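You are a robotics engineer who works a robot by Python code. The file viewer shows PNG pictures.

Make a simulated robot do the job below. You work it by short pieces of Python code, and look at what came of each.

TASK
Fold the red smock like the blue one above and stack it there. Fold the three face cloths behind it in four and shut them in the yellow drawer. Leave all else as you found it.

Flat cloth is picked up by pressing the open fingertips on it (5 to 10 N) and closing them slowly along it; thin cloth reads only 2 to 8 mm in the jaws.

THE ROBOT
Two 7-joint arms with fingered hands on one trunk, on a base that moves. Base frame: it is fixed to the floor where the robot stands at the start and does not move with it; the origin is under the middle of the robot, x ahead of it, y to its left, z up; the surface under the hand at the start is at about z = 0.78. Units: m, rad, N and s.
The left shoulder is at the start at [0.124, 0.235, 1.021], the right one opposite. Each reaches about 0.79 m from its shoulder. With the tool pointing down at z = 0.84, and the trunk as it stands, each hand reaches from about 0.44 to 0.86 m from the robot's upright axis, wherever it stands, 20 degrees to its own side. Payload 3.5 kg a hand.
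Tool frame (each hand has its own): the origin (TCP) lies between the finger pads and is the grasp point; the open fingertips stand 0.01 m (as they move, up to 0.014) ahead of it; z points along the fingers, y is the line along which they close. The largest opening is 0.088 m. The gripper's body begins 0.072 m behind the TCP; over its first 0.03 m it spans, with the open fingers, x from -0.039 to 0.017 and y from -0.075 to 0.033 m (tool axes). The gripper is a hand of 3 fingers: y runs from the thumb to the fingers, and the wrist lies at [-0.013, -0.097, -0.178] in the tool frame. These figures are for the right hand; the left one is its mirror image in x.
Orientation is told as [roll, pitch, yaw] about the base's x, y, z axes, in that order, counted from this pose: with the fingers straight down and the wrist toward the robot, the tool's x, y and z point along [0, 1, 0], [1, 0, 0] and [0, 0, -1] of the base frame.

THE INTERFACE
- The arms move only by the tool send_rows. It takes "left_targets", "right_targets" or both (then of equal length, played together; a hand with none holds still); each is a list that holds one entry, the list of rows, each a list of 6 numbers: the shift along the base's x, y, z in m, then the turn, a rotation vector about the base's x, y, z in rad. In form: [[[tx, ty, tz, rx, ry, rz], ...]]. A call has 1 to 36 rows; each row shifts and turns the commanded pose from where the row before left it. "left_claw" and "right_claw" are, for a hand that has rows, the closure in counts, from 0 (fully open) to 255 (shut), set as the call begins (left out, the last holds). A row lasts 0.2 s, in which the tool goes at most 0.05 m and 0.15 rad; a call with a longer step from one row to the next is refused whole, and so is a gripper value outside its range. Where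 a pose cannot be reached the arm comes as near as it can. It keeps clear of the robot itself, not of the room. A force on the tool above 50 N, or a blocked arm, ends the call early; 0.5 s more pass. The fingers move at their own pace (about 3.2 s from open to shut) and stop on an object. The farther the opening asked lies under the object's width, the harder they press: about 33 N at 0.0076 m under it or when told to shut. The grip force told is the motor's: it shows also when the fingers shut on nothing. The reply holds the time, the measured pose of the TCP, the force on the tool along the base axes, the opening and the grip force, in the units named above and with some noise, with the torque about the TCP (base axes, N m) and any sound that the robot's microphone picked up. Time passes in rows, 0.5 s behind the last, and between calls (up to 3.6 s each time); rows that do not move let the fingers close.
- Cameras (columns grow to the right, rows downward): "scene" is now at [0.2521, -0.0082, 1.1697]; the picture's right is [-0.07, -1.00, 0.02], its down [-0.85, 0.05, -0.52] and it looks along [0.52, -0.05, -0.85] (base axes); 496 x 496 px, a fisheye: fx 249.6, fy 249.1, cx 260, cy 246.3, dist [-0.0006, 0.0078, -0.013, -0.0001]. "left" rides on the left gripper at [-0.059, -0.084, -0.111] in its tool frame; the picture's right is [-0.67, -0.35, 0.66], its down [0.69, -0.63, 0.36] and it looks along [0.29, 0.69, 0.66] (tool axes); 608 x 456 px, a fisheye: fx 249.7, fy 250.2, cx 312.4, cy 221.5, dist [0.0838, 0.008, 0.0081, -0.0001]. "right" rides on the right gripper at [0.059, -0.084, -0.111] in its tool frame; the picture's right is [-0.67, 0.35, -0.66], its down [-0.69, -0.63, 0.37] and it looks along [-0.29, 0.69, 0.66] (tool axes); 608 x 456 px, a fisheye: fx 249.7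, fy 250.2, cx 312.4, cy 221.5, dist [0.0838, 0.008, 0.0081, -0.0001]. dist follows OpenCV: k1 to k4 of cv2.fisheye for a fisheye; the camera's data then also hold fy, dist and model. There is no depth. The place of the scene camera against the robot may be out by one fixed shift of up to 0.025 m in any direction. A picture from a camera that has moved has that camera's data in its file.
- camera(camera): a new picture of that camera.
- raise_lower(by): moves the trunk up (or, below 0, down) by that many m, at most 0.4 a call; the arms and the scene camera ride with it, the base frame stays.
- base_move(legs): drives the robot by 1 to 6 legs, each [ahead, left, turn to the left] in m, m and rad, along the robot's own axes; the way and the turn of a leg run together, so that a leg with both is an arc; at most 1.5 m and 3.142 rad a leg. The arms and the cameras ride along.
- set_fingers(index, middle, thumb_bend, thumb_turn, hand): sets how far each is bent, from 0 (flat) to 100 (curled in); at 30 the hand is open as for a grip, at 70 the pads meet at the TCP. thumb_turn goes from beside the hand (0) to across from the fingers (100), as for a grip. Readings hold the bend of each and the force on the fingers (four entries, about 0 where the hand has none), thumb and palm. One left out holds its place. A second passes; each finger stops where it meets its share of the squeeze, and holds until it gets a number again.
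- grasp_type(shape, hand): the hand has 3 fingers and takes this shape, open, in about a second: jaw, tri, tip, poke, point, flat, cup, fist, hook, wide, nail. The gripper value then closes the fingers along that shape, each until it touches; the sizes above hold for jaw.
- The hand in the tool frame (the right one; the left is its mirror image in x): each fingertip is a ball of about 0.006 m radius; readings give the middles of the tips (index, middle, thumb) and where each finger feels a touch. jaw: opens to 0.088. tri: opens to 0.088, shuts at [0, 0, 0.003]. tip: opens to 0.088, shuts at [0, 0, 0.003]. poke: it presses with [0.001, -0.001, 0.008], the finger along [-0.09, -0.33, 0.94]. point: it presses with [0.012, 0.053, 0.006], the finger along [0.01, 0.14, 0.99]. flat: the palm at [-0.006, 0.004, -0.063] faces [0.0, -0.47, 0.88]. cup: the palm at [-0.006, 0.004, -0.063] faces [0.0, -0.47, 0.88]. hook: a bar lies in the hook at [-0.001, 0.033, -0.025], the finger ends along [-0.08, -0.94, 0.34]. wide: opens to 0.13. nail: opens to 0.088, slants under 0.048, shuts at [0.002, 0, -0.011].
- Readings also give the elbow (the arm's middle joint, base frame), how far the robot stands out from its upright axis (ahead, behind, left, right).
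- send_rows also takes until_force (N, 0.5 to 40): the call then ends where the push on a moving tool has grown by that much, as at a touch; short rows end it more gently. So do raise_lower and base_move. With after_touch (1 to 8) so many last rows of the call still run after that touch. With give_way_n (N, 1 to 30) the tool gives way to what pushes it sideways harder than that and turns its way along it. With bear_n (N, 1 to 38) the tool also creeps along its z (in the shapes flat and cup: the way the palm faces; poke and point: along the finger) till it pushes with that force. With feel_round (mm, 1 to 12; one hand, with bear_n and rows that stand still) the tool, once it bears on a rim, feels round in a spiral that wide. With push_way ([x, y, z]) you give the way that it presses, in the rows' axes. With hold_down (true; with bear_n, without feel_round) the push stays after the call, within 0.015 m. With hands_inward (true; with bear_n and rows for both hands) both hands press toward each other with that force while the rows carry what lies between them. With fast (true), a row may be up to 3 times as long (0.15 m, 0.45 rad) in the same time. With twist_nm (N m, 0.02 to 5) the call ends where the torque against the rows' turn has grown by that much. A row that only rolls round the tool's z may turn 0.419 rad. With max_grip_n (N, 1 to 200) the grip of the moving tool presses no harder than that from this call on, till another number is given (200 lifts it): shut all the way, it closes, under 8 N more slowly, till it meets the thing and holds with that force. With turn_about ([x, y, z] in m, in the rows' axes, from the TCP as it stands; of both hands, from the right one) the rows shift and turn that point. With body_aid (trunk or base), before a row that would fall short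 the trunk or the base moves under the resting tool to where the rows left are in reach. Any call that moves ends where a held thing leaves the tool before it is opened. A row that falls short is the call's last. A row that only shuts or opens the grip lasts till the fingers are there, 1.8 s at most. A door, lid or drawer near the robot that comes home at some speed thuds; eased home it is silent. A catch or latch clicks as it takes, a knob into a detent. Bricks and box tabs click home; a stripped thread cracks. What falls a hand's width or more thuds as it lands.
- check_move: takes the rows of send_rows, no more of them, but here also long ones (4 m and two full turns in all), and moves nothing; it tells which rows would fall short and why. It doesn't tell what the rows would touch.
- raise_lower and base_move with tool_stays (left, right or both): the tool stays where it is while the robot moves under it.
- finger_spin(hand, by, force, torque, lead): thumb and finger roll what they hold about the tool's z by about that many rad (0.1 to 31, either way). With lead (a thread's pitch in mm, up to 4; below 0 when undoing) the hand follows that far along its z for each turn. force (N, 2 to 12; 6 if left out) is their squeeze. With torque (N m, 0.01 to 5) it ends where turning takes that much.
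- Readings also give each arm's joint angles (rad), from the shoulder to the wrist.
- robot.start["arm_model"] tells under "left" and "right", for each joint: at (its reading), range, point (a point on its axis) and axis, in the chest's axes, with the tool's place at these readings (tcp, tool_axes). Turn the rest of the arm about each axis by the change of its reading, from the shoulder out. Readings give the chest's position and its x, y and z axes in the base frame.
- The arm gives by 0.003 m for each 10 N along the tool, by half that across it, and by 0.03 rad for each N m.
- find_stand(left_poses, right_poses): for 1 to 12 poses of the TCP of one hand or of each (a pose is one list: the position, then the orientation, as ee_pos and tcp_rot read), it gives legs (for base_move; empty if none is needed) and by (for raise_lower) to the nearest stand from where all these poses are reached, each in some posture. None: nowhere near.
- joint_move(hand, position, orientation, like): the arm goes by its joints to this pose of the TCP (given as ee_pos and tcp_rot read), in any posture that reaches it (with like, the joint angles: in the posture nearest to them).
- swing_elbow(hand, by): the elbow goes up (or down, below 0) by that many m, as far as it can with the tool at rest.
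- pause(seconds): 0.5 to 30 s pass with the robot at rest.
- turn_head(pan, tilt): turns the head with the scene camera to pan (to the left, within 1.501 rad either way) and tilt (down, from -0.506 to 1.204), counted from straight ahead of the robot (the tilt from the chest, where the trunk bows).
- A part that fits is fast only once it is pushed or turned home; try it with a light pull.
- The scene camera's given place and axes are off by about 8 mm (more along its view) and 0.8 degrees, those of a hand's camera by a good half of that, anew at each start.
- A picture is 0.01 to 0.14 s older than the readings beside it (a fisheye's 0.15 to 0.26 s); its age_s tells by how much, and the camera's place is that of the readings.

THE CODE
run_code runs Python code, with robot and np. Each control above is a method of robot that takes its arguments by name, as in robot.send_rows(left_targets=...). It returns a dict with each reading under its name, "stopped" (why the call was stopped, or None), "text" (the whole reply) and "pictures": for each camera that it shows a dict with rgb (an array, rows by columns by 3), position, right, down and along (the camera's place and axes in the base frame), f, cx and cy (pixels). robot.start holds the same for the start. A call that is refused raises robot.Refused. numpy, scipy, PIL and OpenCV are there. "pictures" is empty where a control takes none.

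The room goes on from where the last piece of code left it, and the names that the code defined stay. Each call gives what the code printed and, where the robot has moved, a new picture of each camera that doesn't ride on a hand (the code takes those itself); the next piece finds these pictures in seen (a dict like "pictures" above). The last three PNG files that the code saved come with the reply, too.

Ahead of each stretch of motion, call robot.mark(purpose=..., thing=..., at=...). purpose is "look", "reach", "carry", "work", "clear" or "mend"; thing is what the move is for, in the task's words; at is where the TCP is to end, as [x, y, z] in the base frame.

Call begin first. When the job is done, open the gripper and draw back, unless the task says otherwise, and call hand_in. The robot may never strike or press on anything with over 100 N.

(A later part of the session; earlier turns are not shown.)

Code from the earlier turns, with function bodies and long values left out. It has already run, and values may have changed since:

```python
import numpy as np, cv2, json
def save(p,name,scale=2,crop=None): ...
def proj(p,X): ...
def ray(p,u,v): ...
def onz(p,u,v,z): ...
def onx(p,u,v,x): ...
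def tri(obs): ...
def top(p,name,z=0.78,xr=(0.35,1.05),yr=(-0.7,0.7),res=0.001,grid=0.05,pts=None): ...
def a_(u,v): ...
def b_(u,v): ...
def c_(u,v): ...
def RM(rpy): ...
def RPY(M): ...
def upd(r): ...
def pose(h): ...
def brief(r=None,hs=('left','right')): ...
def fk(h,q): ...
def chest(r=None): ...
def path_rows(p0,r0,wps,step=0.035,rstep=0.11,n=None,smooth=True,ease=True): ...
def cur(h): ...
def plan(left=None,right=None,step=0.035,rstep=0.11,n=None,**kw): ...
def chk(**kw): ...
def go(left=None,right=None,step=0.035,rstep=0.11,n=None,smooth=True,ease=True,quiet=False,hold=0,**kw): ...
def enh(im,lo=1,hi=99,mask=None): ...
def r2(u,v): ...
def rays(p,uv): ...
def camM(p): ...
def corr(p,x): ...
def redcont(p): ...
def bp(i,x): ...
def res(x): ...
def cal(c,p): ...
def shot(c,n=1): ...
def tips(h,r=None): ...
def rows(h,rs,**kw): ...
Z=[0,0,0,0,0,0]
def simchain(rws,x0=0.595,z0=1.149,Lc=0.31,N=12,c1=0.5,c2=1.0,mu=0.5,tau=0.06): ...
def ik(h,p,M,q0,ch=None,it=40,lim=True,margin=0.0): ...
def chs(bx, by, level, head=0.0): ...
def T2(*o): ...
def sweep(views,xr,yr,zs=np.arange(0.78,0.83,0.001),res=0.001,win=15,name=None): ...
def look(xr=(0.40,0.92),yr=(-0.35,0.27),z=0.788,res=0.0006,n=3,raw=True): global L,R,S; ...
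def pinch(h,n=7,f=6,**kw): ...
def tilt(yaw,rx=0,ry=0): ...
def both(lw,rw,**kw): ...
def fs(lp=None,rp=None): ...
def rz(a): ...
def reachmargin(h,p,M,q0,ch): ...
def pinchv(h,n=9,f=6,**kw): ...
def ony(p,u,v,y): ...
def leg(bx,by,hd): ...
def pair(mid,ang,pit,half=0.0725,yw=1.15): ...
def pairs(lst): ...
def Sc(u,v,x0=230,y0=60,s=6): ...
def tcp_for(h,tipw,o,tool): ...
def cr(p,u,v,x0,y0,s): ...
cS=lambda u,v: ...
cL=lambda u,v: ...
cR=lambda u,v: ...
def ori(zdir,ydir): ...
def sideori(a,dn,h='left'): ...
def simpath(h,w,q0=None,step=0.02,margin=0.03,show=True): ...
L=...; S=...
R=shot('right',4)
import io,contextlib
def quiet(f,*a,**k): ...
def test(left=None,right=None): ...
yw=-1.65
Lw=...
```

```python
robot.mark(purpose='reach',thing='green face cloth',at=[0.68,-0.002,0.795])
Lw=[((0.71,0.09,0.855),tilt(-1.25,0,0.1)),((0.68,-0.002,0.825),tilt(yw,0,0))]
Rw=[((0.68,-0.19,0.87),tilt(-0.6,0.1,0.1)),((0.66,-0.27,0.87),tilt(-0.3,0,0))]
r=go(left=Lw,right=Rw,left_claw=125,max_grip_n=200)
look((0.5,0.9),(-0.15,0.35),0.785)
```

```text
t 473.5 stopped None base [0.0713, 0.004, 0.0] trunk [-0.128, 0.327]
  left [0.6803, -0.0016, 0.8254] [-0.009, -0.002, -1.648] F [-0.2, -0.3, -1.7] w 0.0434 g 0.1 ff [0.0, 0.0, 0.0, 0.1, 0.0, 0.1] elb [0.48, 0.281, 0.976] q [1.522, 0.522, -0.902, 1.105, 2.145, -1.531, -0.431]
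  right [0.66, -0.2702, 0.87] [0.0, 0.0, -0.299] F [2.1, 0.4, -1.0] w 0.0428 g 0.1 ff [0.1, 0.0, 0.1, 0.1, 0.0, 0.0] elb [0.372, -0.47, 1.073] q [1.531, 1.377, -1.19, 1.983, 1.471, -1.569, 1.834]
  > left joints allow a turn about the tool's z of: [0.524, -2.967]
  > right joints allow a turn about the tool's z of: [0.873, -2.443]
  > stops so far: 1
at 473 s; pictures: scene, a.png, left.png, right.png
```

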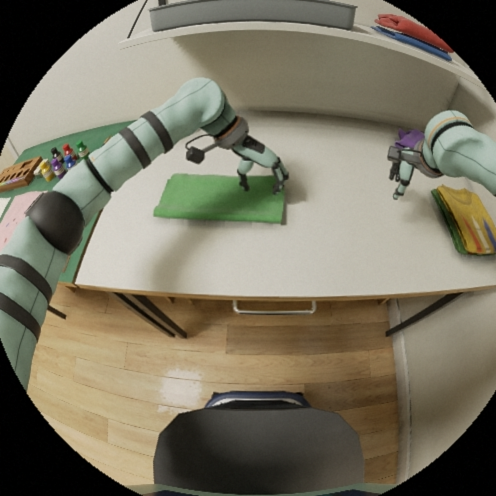

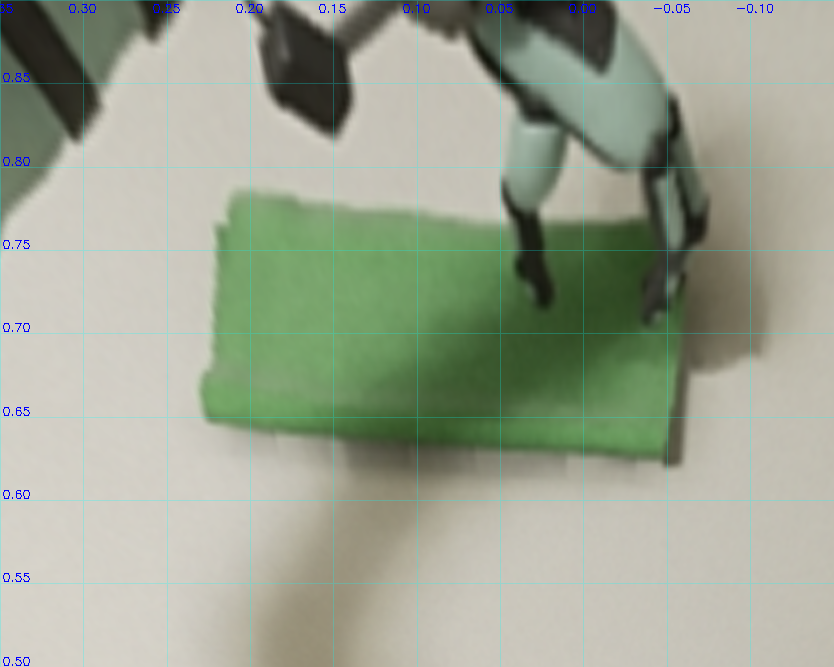

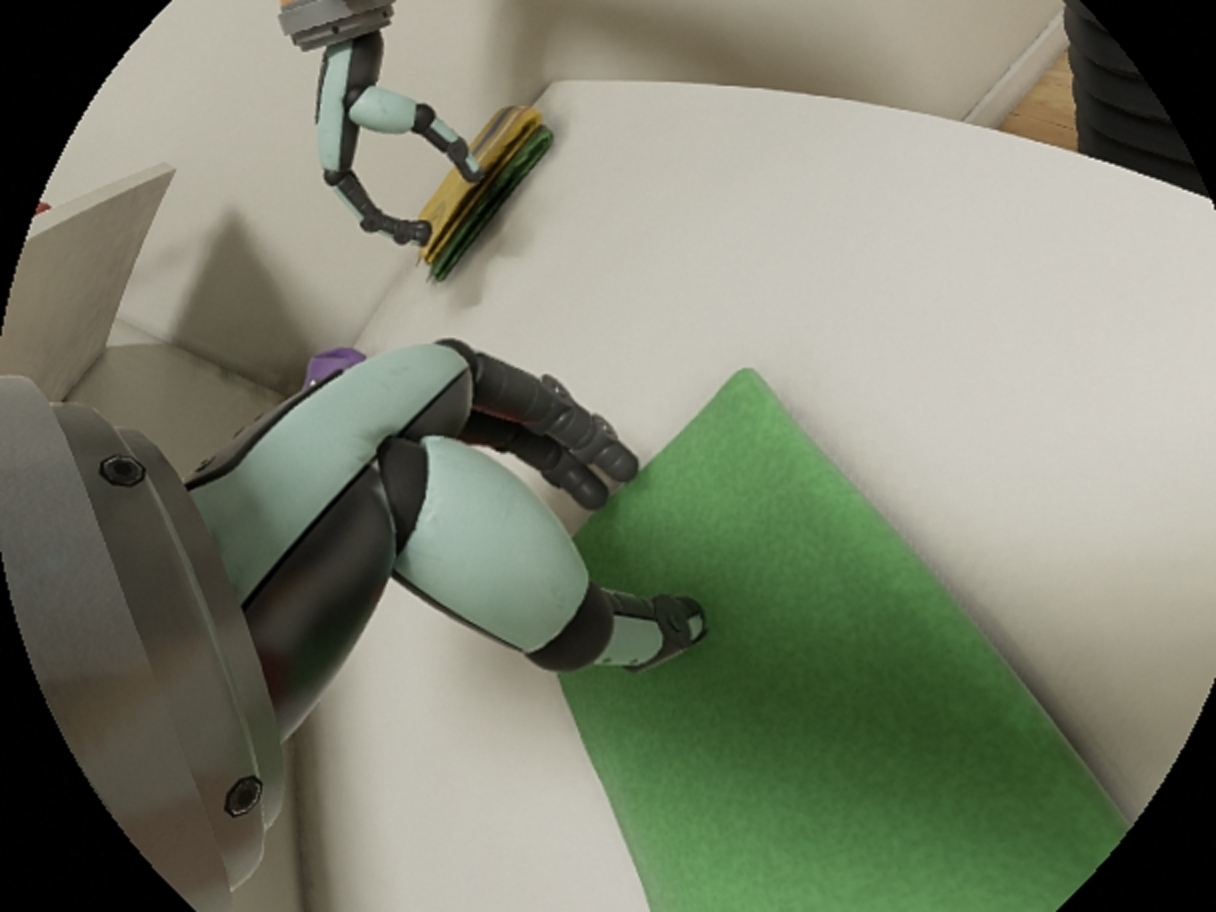

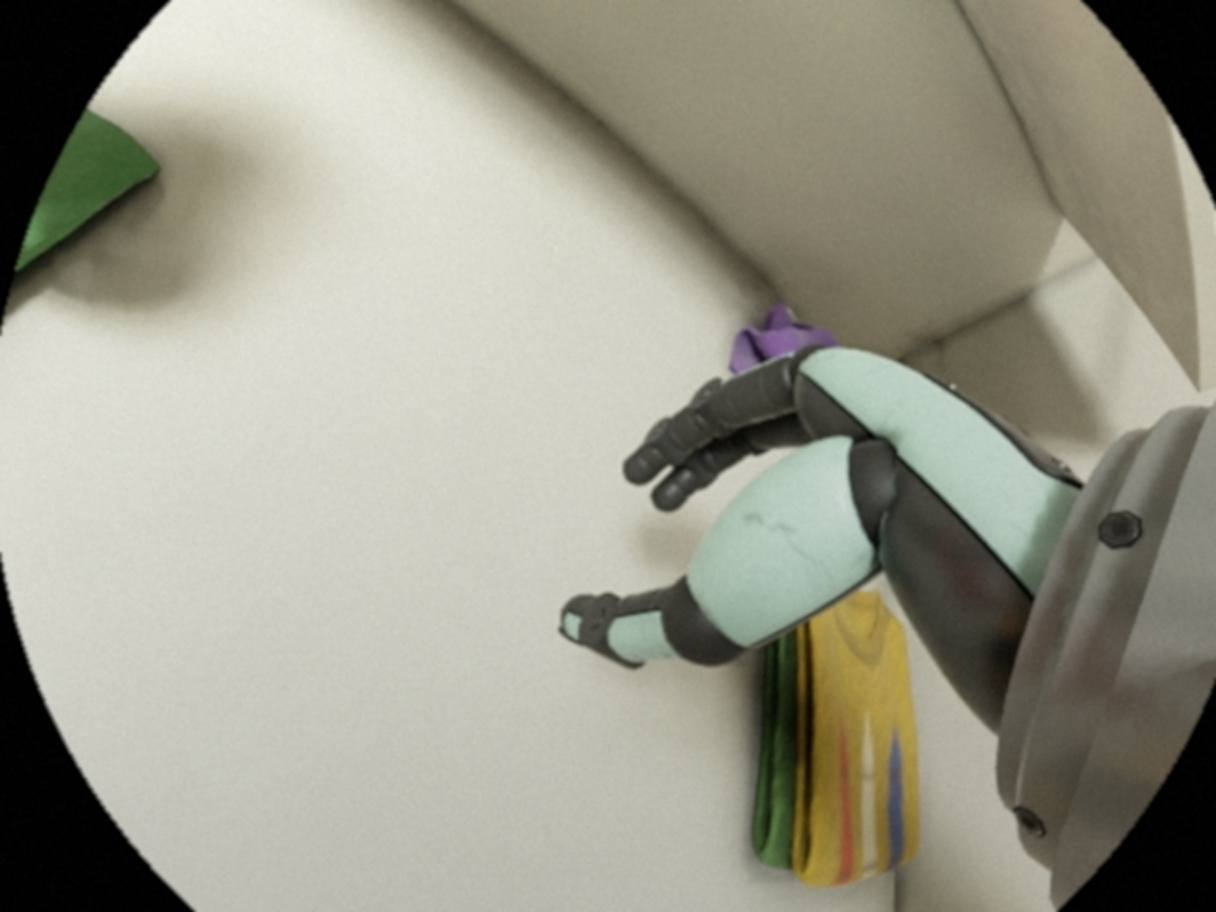

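```python
robot.mark(purpose='work',thing='green face cloth',at=[0.68,0.008,0.835])
r=go(left=[((0.68,-0.002,0.7935),None)],step=0.012,quiet=True)
r=rows('left',[Z]*3,bear_n=9)
r=rows('left',[Z]*7,bear_n=9,left_claw=255)
L0=shot('left')
r=go(left=[((0.68,0.006,0.835),None)],step=0.012)
look((0.5,0.9),(-0.15,0.35),0.785)
```

```text
t 475.6 stopped None base [0.0713, 0.004, 0.0] trunk [-0.128, 0.327]
  left [0.6796, -0.003, 0.7947] [0.0, -0.003, -1.648] F [0.0, 0.1, 9.4] w 0.0448 g 0.0 ff [0.0, 0.0, 0.0, 0.0, 0.1, 0.0] elb [0.476, 0.277, 0.959] q [1.471, 0.492, -0.902, 1.079, 2.091, -1.484, -0.49]
  > left_mean force: [0.5, -0.06, 7.23]
  > right_mean force: [1.09, 0.13, -1.06]
  > left joints allow a turn about the tool's z of: [0.524, -2.618]
  > stops so far: 1
t 479.3 stopped None base [0.0713, 0.004, 0.0] trunk [-0.128, 0.327]
  left [0.6795, -0.0027, 0.7943] [0.0, -0.002, -1.648] F [-0.5, -0.1, 9.0] w 0.0 g 33.0 ff [0.0, 0.0, 0.1, 0.0, 0.0, 0.1] elb [0.476, 0.277, 0.959] q [1.471, 0.494, -0.902, 1.08, 2.089, -1.485, -0.49]
  > left_mean force: [-0.43, 0.04, 8.35]
  > right_mean force: [0.62, -0.71, -0.85]
  > left joints allow a turn about the tool's z of: [0.524, -2.618]
  > stops so far: 1
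t 480.8 stopped None base [0.0713, 0.004, 0.0] trunk [-0.128, 0.327]
  left [0.6803, 0.0068, 0.83] [-0.002, 0.0, -1.648] F [-0.9, 1.0, -1.6] w 0.0 g 33.0 ff [0.0, 0.1, 0.0, 0.0, 0.0, 0.1] elb [0.479, 0.288, 0.977] q [1.513, 0.546, -0.887, 1.133, 2.145, -1.546, -0.422]
  > left joints allow a turn about the tool's z of: [0.524, -2.967]
  > stops so far: 1
at 481 s; pictures: scene, a.png, left.png, right.png
```

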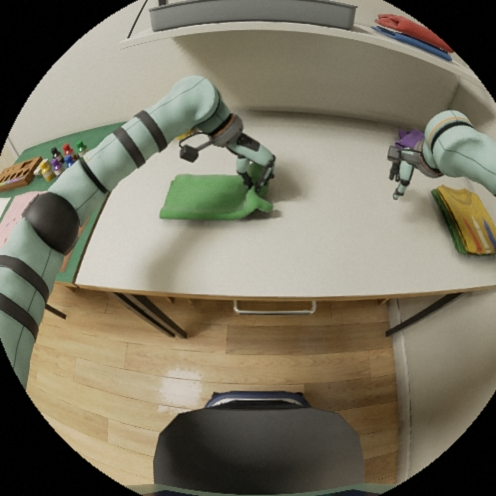

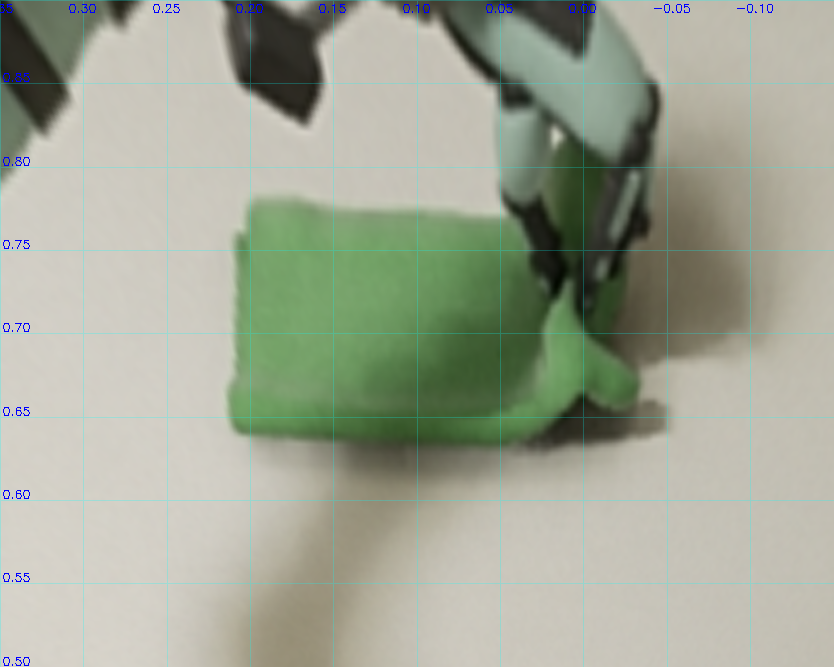

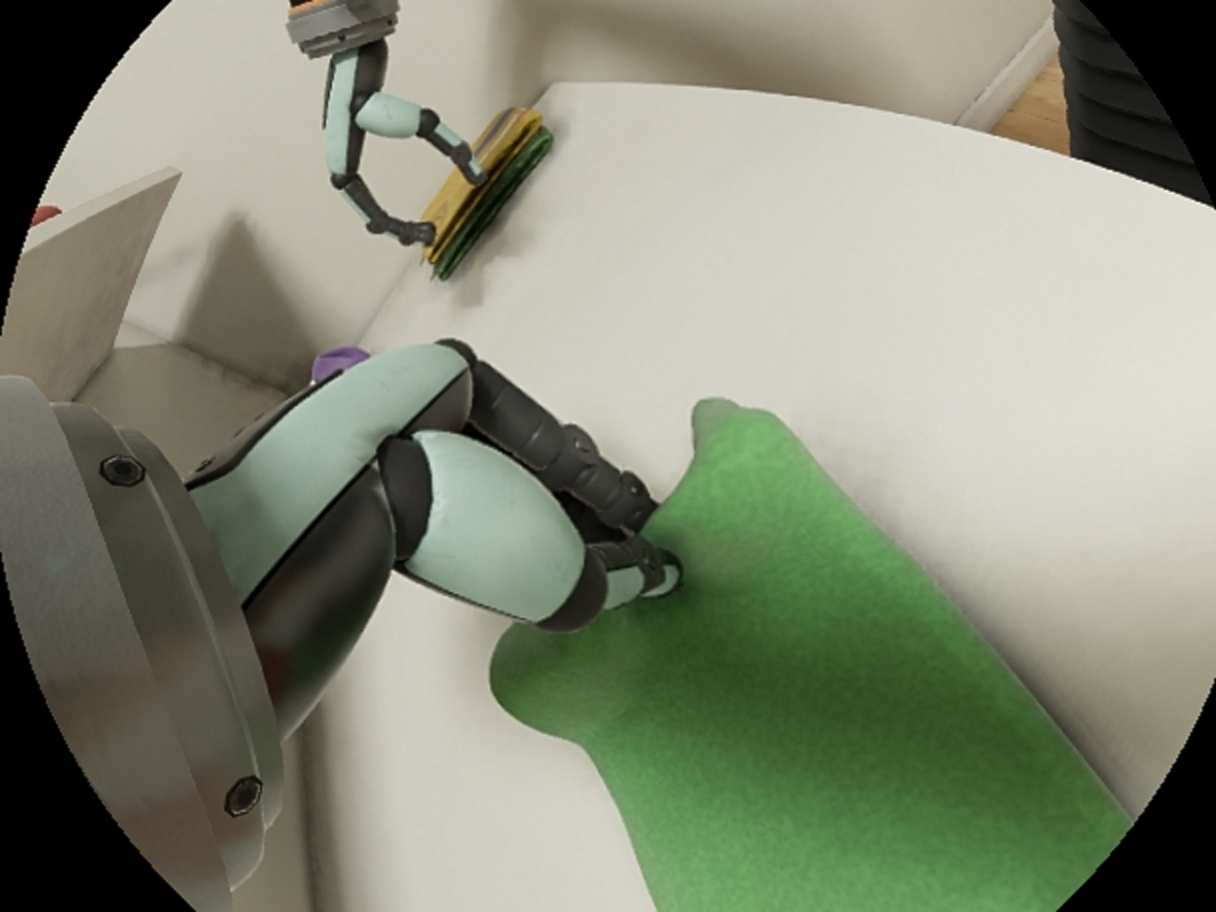

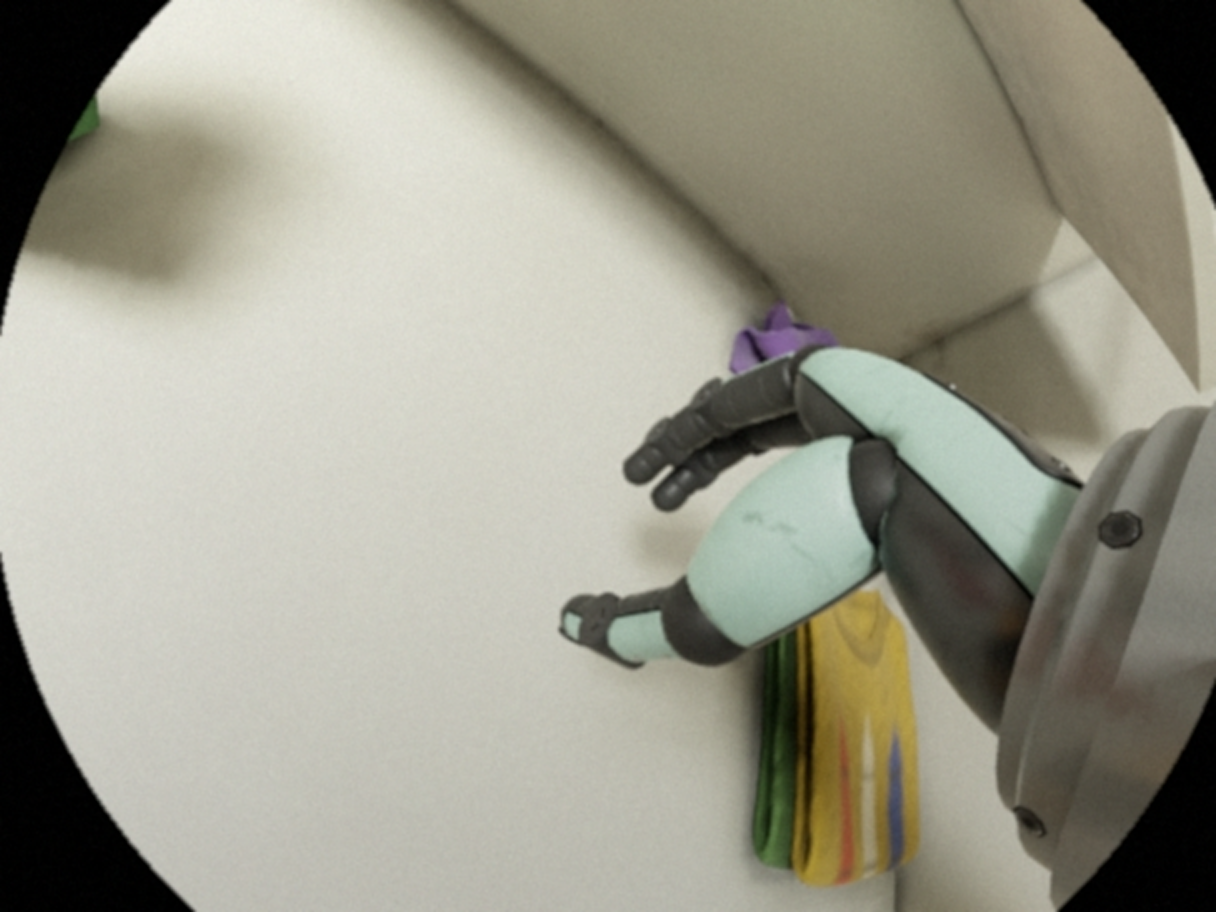

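```python
acc=np.mean([shot('scene')['rgb'].astype(float) for _ in range(4)],0)
S2=dict(S); S2['rgb']=acc.astype(np.uint8)
save(S2,'a.png',9,(200,140,310,235)); save(R,'right.png',7,(0,20,110,130))
```

```text
at 481 s; pictures: a.png, right.png
```

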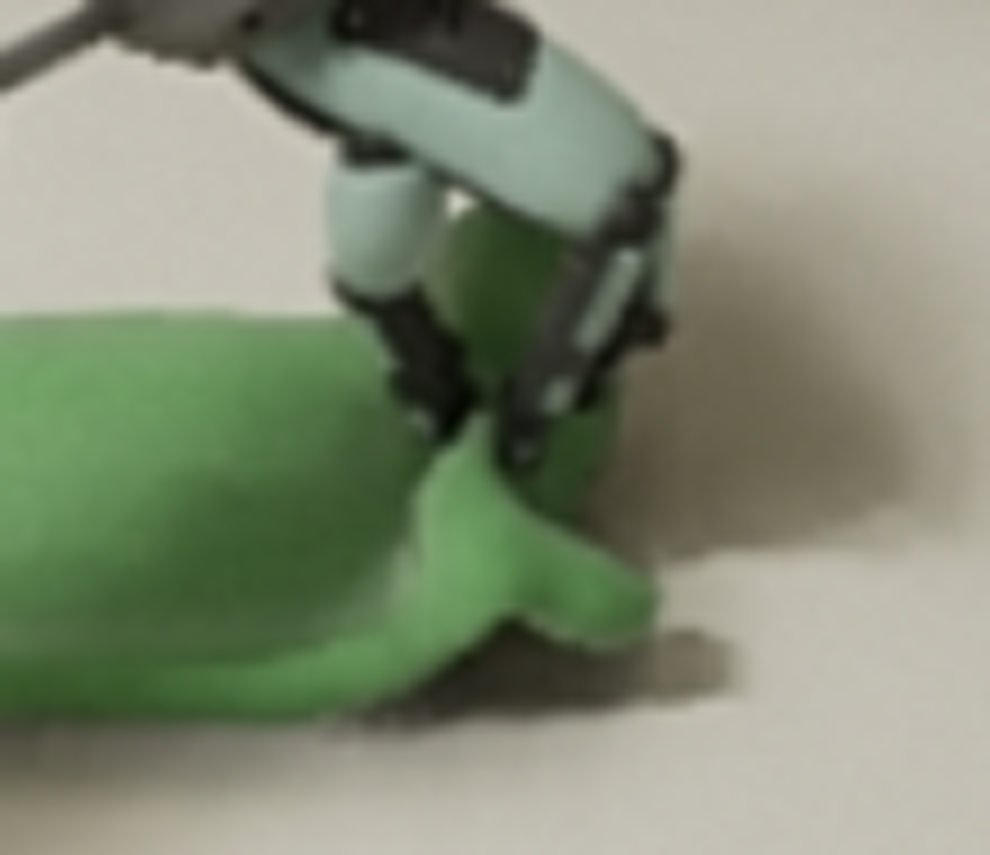

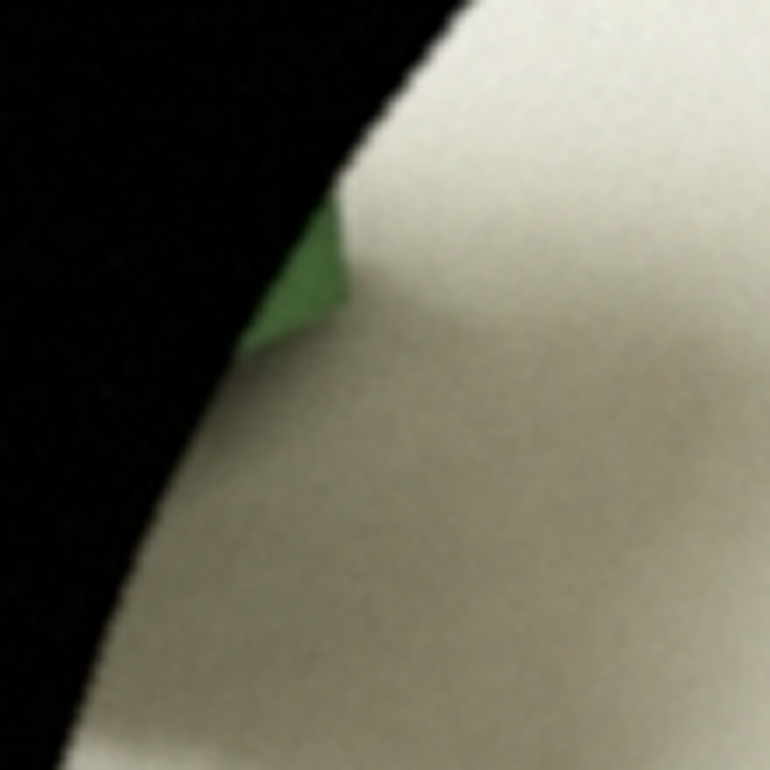

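```python
robot.mark(purpose='work',thing='green face cloth',at=[0.684,0.136,0.815])
r=go(left=[((0.681,0.04,0.868),tilt(yw,-0.15,0)),((0.683,0.09,0.865),tilt(yw,-0.4,0))],step=0.015)
look((0.5,0.9),(-0.15,0.35),0.785)
```

```text
t 482.9 stopped None base [0.0713, 0.004, 0.0] trunk [-0.128, 0.327]
  left [0.6827, 0.0909, 0.8656] [0.031, -0.401, -1.656] F [-0.4, -1.0, -3.0] w 0.0 g 32.5 ff [0.1, 0.1, 0.1, 0.0, 0.0, 0.1] elb [0.442, 0.367, 0.941] q [1.271, 0.738, -0.588, 1.218, 2.445, -1.562, -0.693]
  > left joints allow a turn about the tool's z of: [1.047, -3.491]
  > stops so far: 1
at 483 s; pictures: scene, a.png, left.png, right.png
```

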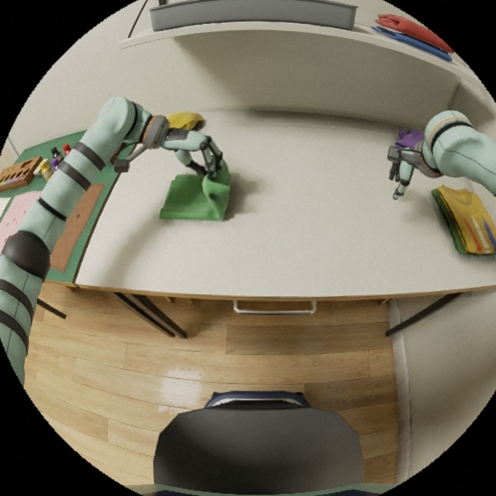

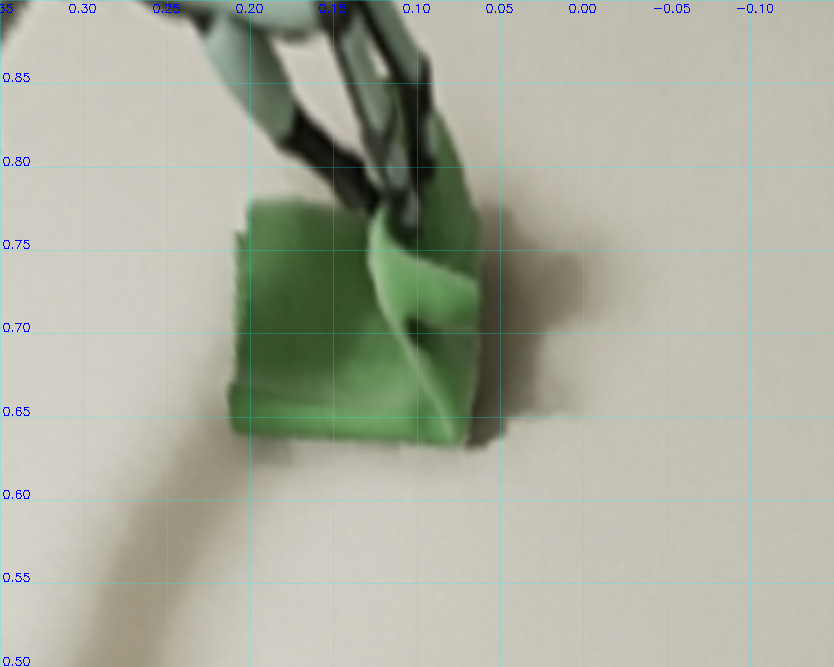

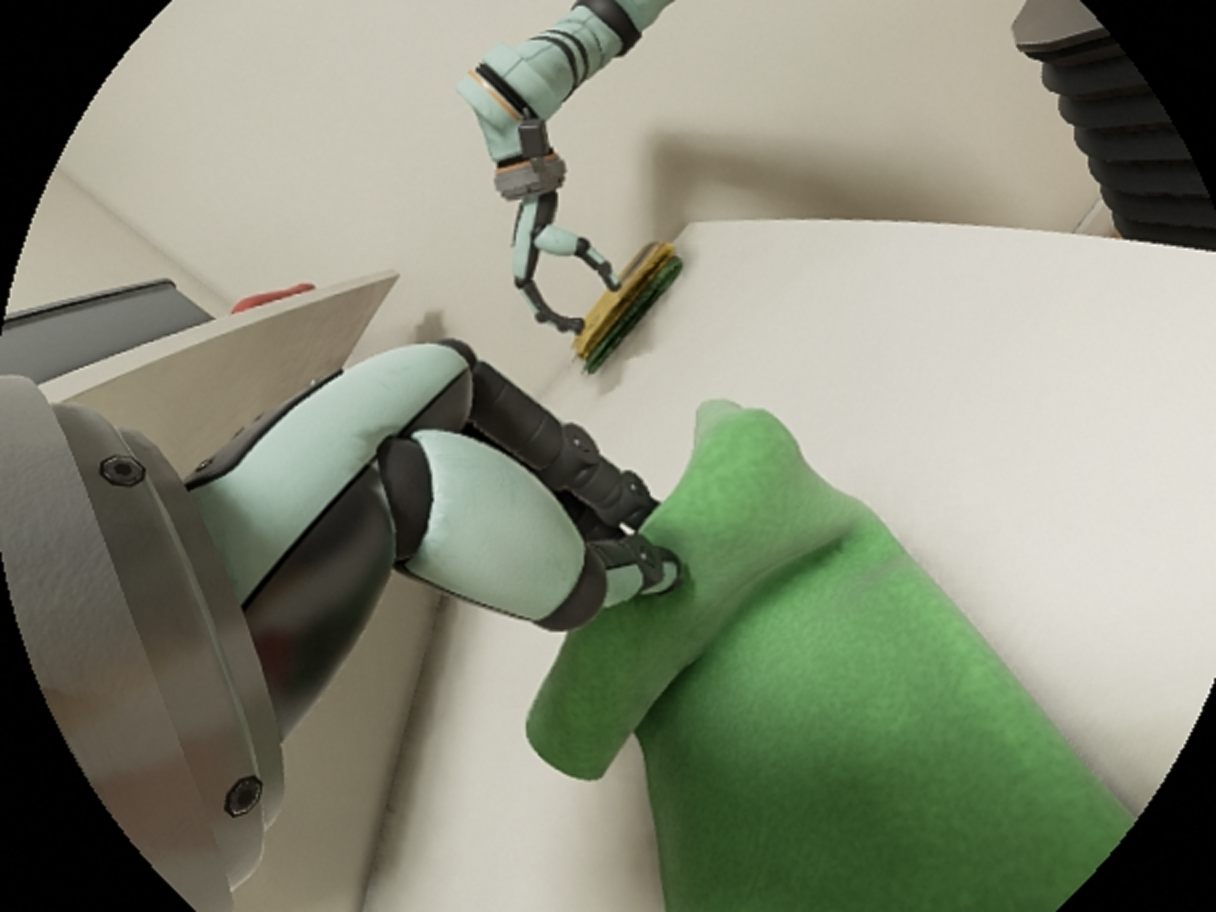

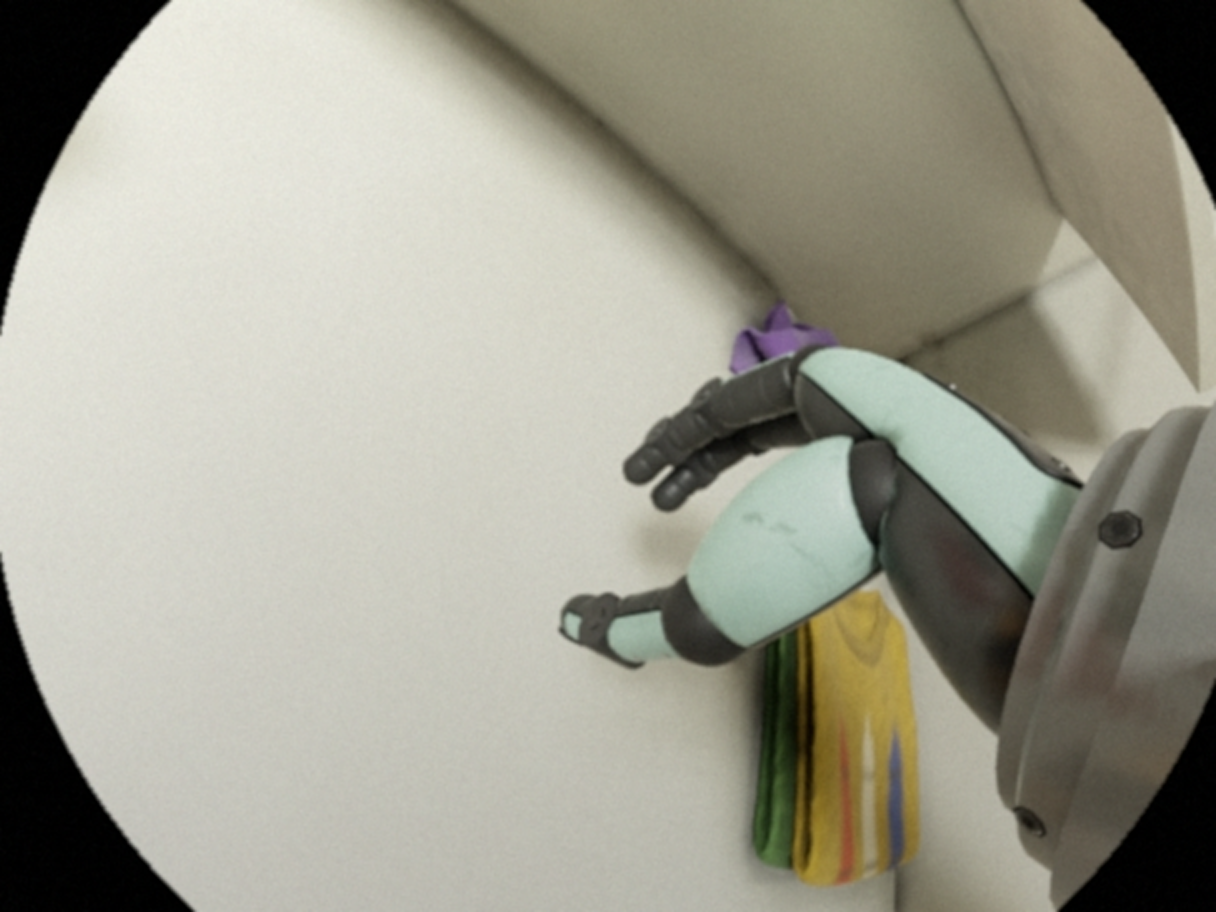

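```python
for a in (-0.5,-0.6,-0.7):
    test(left=[((0.685,0.125,0.845),tilt(yw,-0.5,0)),((0.687,0.147,0.815),tilt(yw,a,0)),((0.69,0.19,0.84),tilt(yw,a,0))])
```

```text
every row is in reach
left fingertips at the last pose, as now bent (base frame): [[0.684, 0.186, 0.837], [0.699, 0.184, 0.838], [0.69, 0.198, 0.831]]
left elbow zmin 0.917 ymin 0.367 ymax 0.392 end [0.425 0.392 0.932] err 0.0003 q [ 1.19  0.8  -0.49  0.98  2.68 -1.8  -0.88]
every row is in reach
left fingertips at the last pose, as now bent (base frame): [[0.684, 0.186, 0.837], [0.699, 0.184, 0.838], [0.69, 0.197, 0.83]]
left elbow zmin 0.908 ymin 0.367 ymax 0.388 end [0.424 0.388 0.924] err 0.0002 q [ 1.16  0.78 -0.45  0.93  2.75 -1.83 -0.93]
every row is in reach
left fingertips at the last pose, as now bent (base frame): [[0.684, 0.185, 0.837], [0.699, 0.184, 0.839], [0.69, 0.196, 0.829]]
left elbow zmin 0.900 ymin 0.367 ymax 0.383 end [0.423 0.383 0.916] err 0.0002 q [ 1.15  0.75 -0.41  0.87  2.82 -1.86 -0.96]
at 483 s; pictures: scene
```

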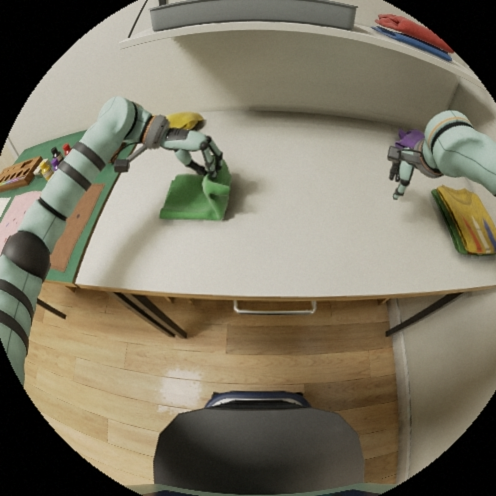

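```python
r=go(left=[((0.685,0.125,0.845),tilt(yw,-0.5,0)),((0.686,0.146,0.818),tilt(yw,-0.55,0))],step=0.012)
look((0.5,0.9),(-0.15,0.35),0.785)
```

```text
t 485.3 stopped None base [0.0713, 0.004, 0.0] trunk [-0.128, 0.327]
  left [0.6865, 0.1457, 0.8175] [0.051, -0.545, -1.663] F [-0.9, -0.4, 0.3] w 0.0 g 33.0 ff [0.0, 0.0, 0.0, 0.0, 0.1, 0.0] elb [0.421, 0.378, 0.909] q [1.131, 0.728, -0.475, 1.056, 2.59, -1.676, -0.92]
  > left joints allow a turn about the tool's z of: [0.698, -3.665]
  > stops so far: 1
at 485 s; pictures: scene, a.png, left.png, right.png
```

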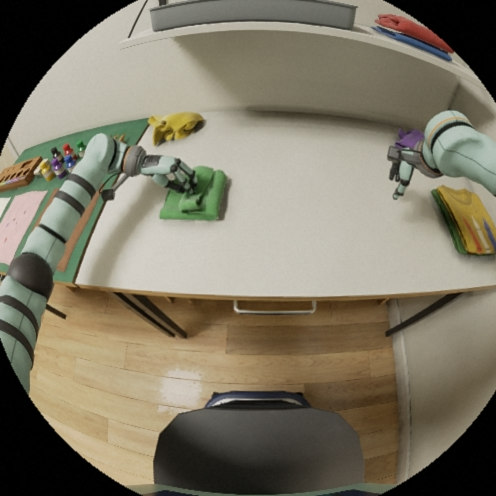

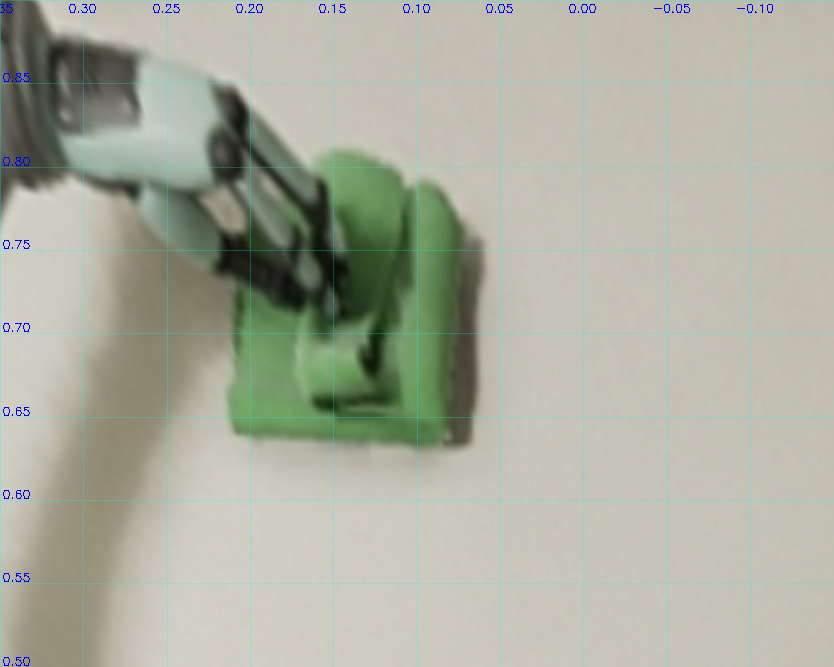

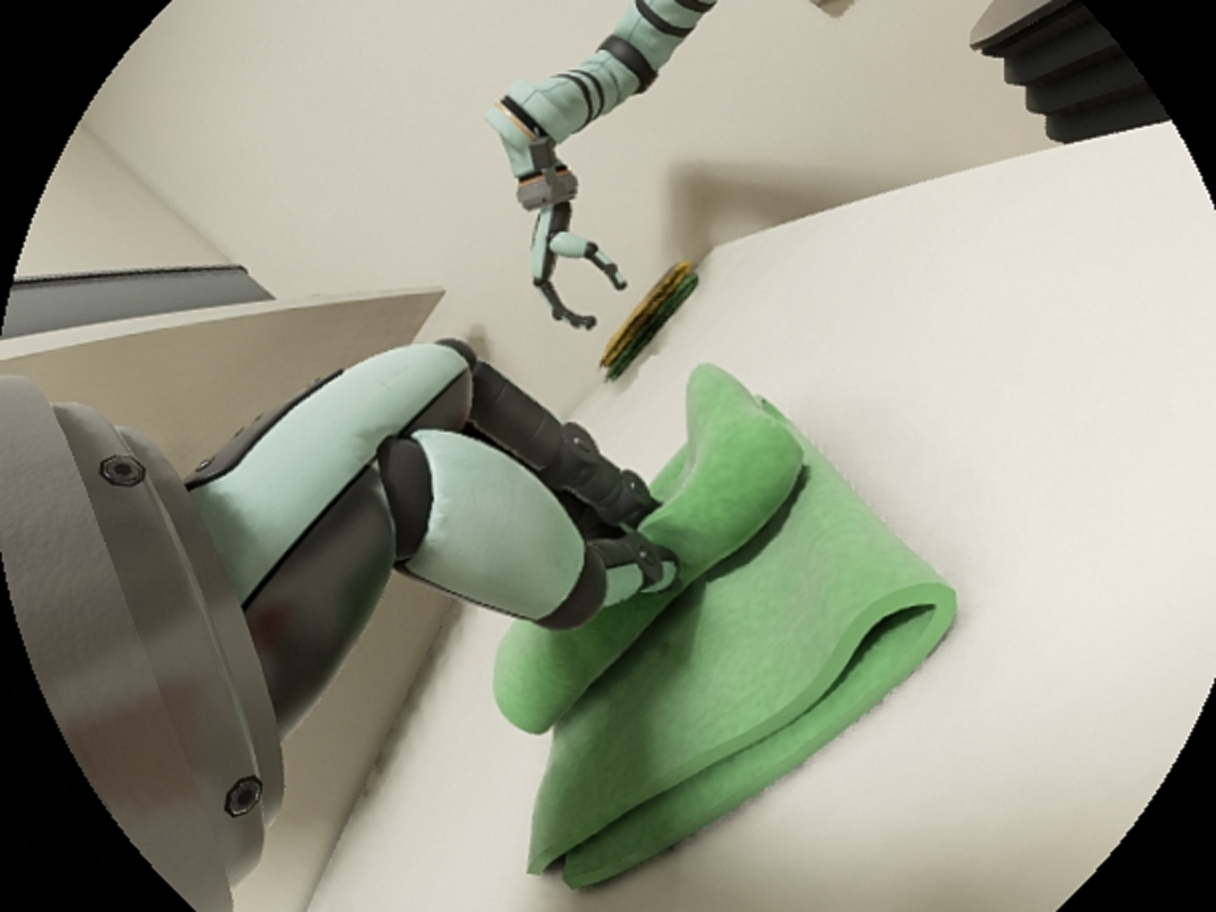

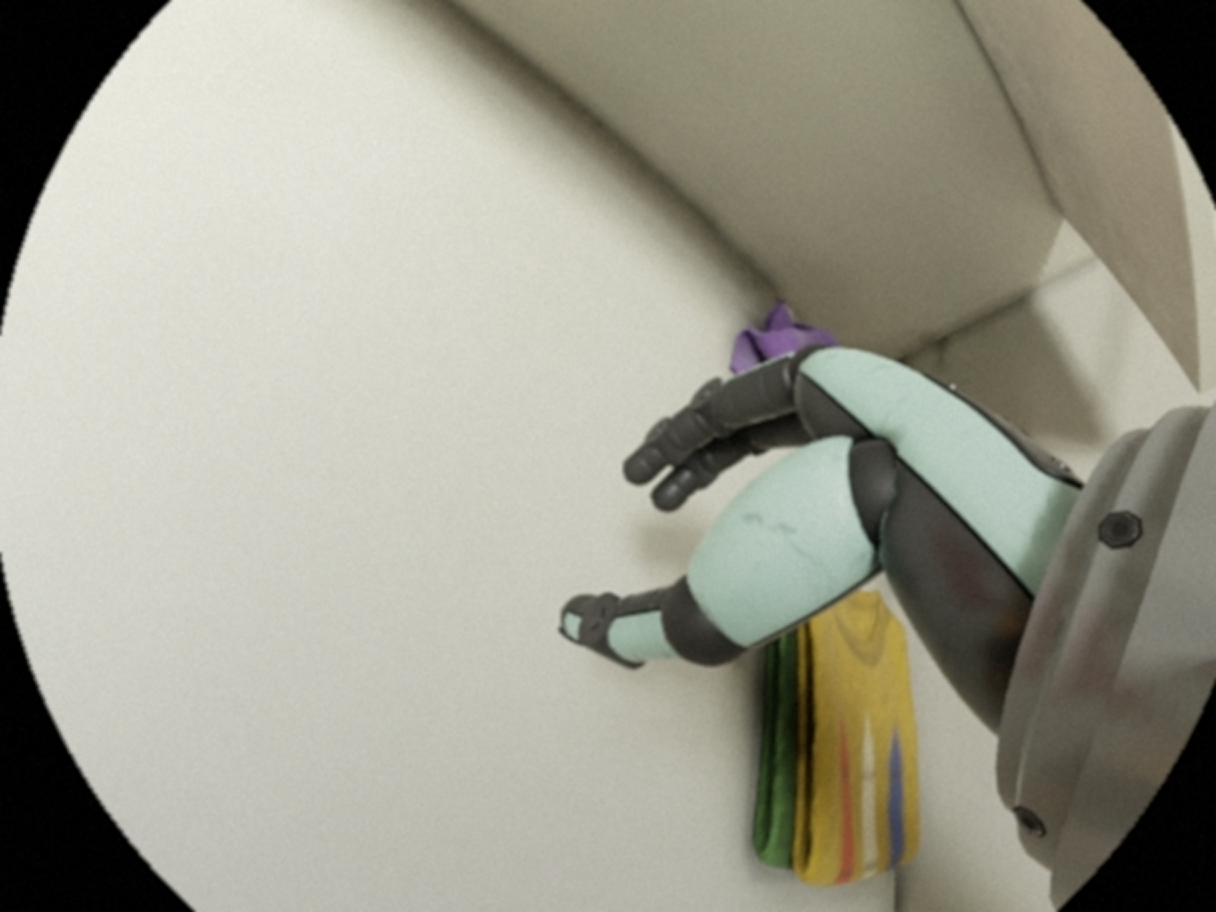

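```python
robot.mark(purpose='clear',thing='green face cloth',at=[0.69,0.225,0.87])
r=go(left=[((0.686,0.143,0.824),None)],left_claw=130,hold=3,quiet=True)
r=go(left=[((0.688,0.18,0.838),tilt(yw,-0.45,0)),((0.69,0.225,0.87),tilt(yw,-0.2,0))],step=0.012)
look((0.5,0.9),(-0.15,0.35),0.785)
```

```text
t 488.7 stopped None base [0.0713, 0.004, 0.0] trunk [-0.128, 0.327]
  left [0.6903, 0.2254, 0.8696] [0.012, -0.206, -1.648] F [0.5, 0.1, -2.0] w 0.0438 g 0.1 ff [0.1, 0.0, 0.1, 0.1, 0.0, 0.0] elb [0.429, 0.409, 0.976] q [1.304, 0.923, -0.586, 1.084, 2.576, -1.89, -0.672]
  > left joints allow a turn about the tool's z of: [0.524, -2.967]
  > stops so far: 1
at 489 s; pictures: scene, a.png, left.png, right.png
```

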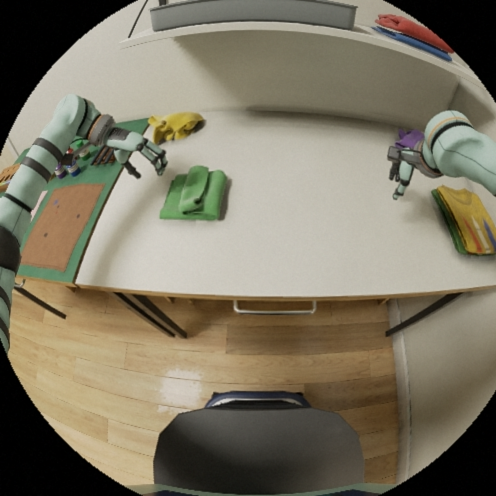

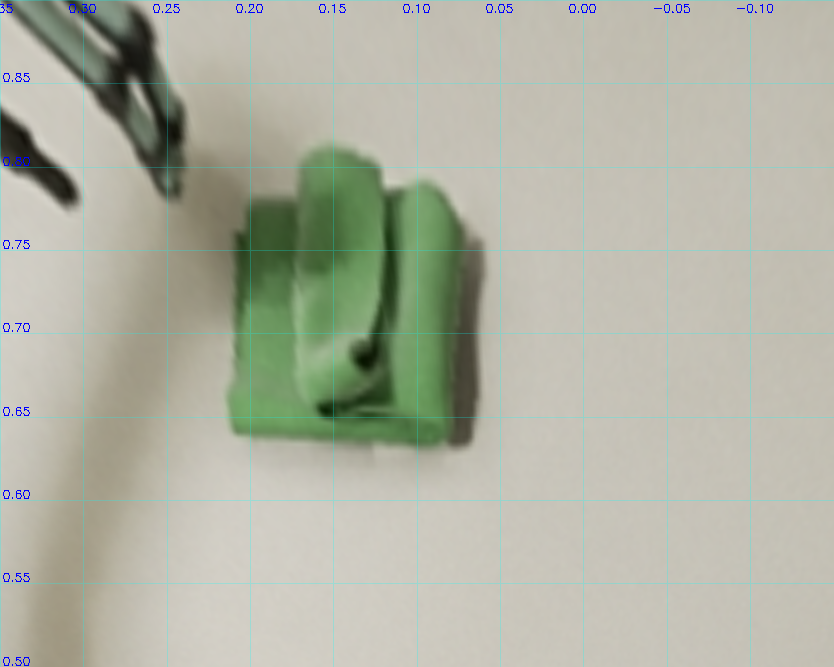

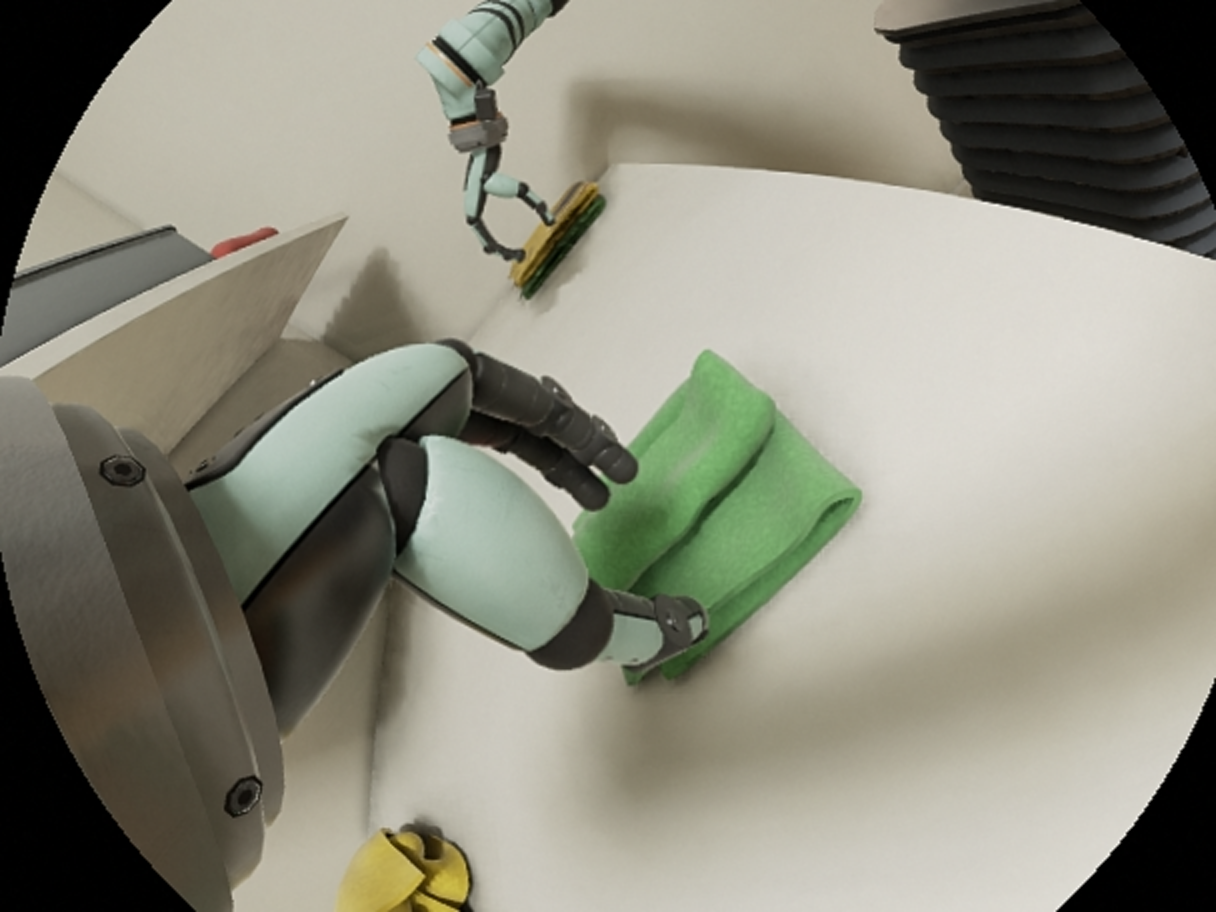

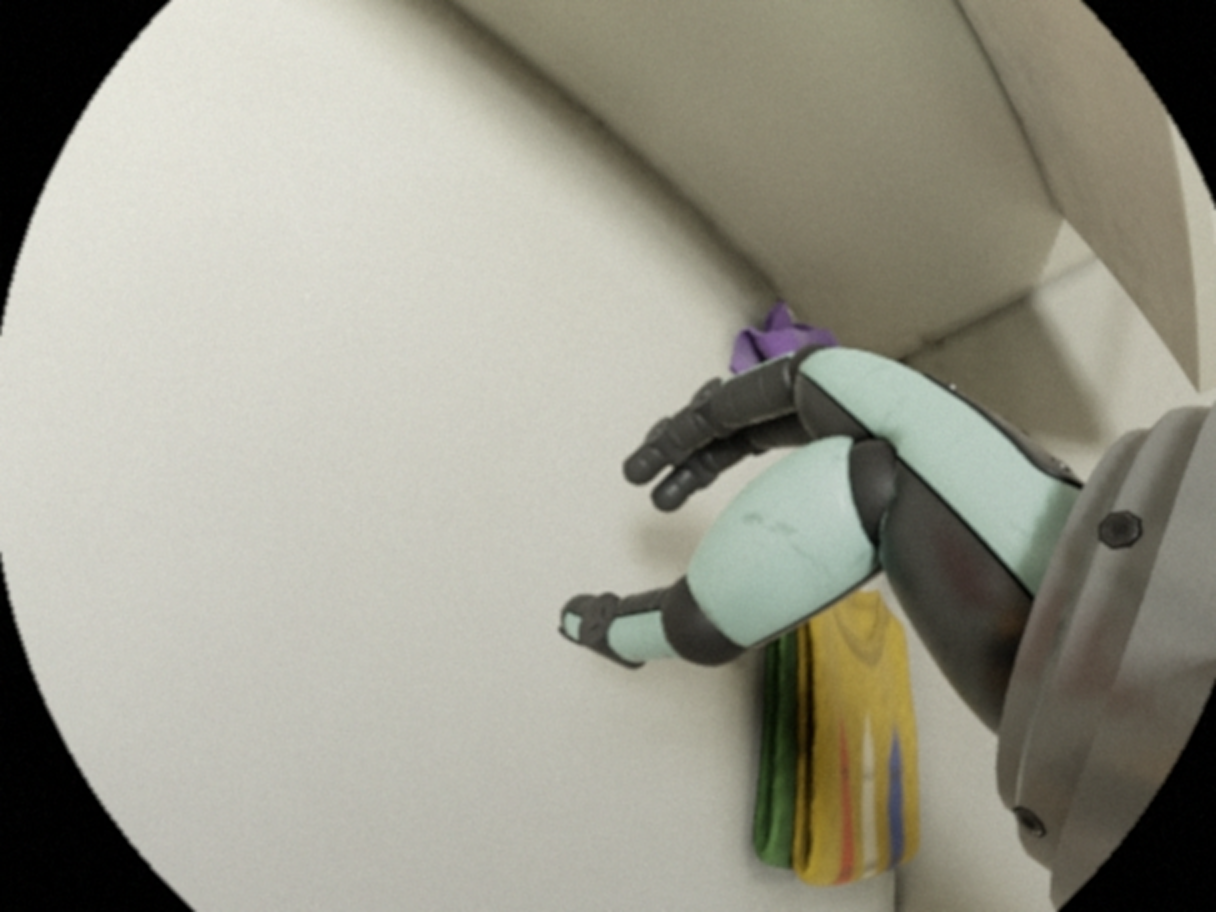

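```python
def avg(cam,n=4):
    ps=[shot(cam) for _ in range(n)]
    p=dict(ps[-1]); p['rgb']=np.mean([q['rgb'].astype(float) for q in ps],0).astype(np.uint8); return p
S2=avg('scene'); save(S2,'a.png',11,(150,150,240,235)); L2=avg('left'); save(L2,'left.png',5,(270,160,450,360))
```

```text
at 489 s; pictures: a.png, left.png
```

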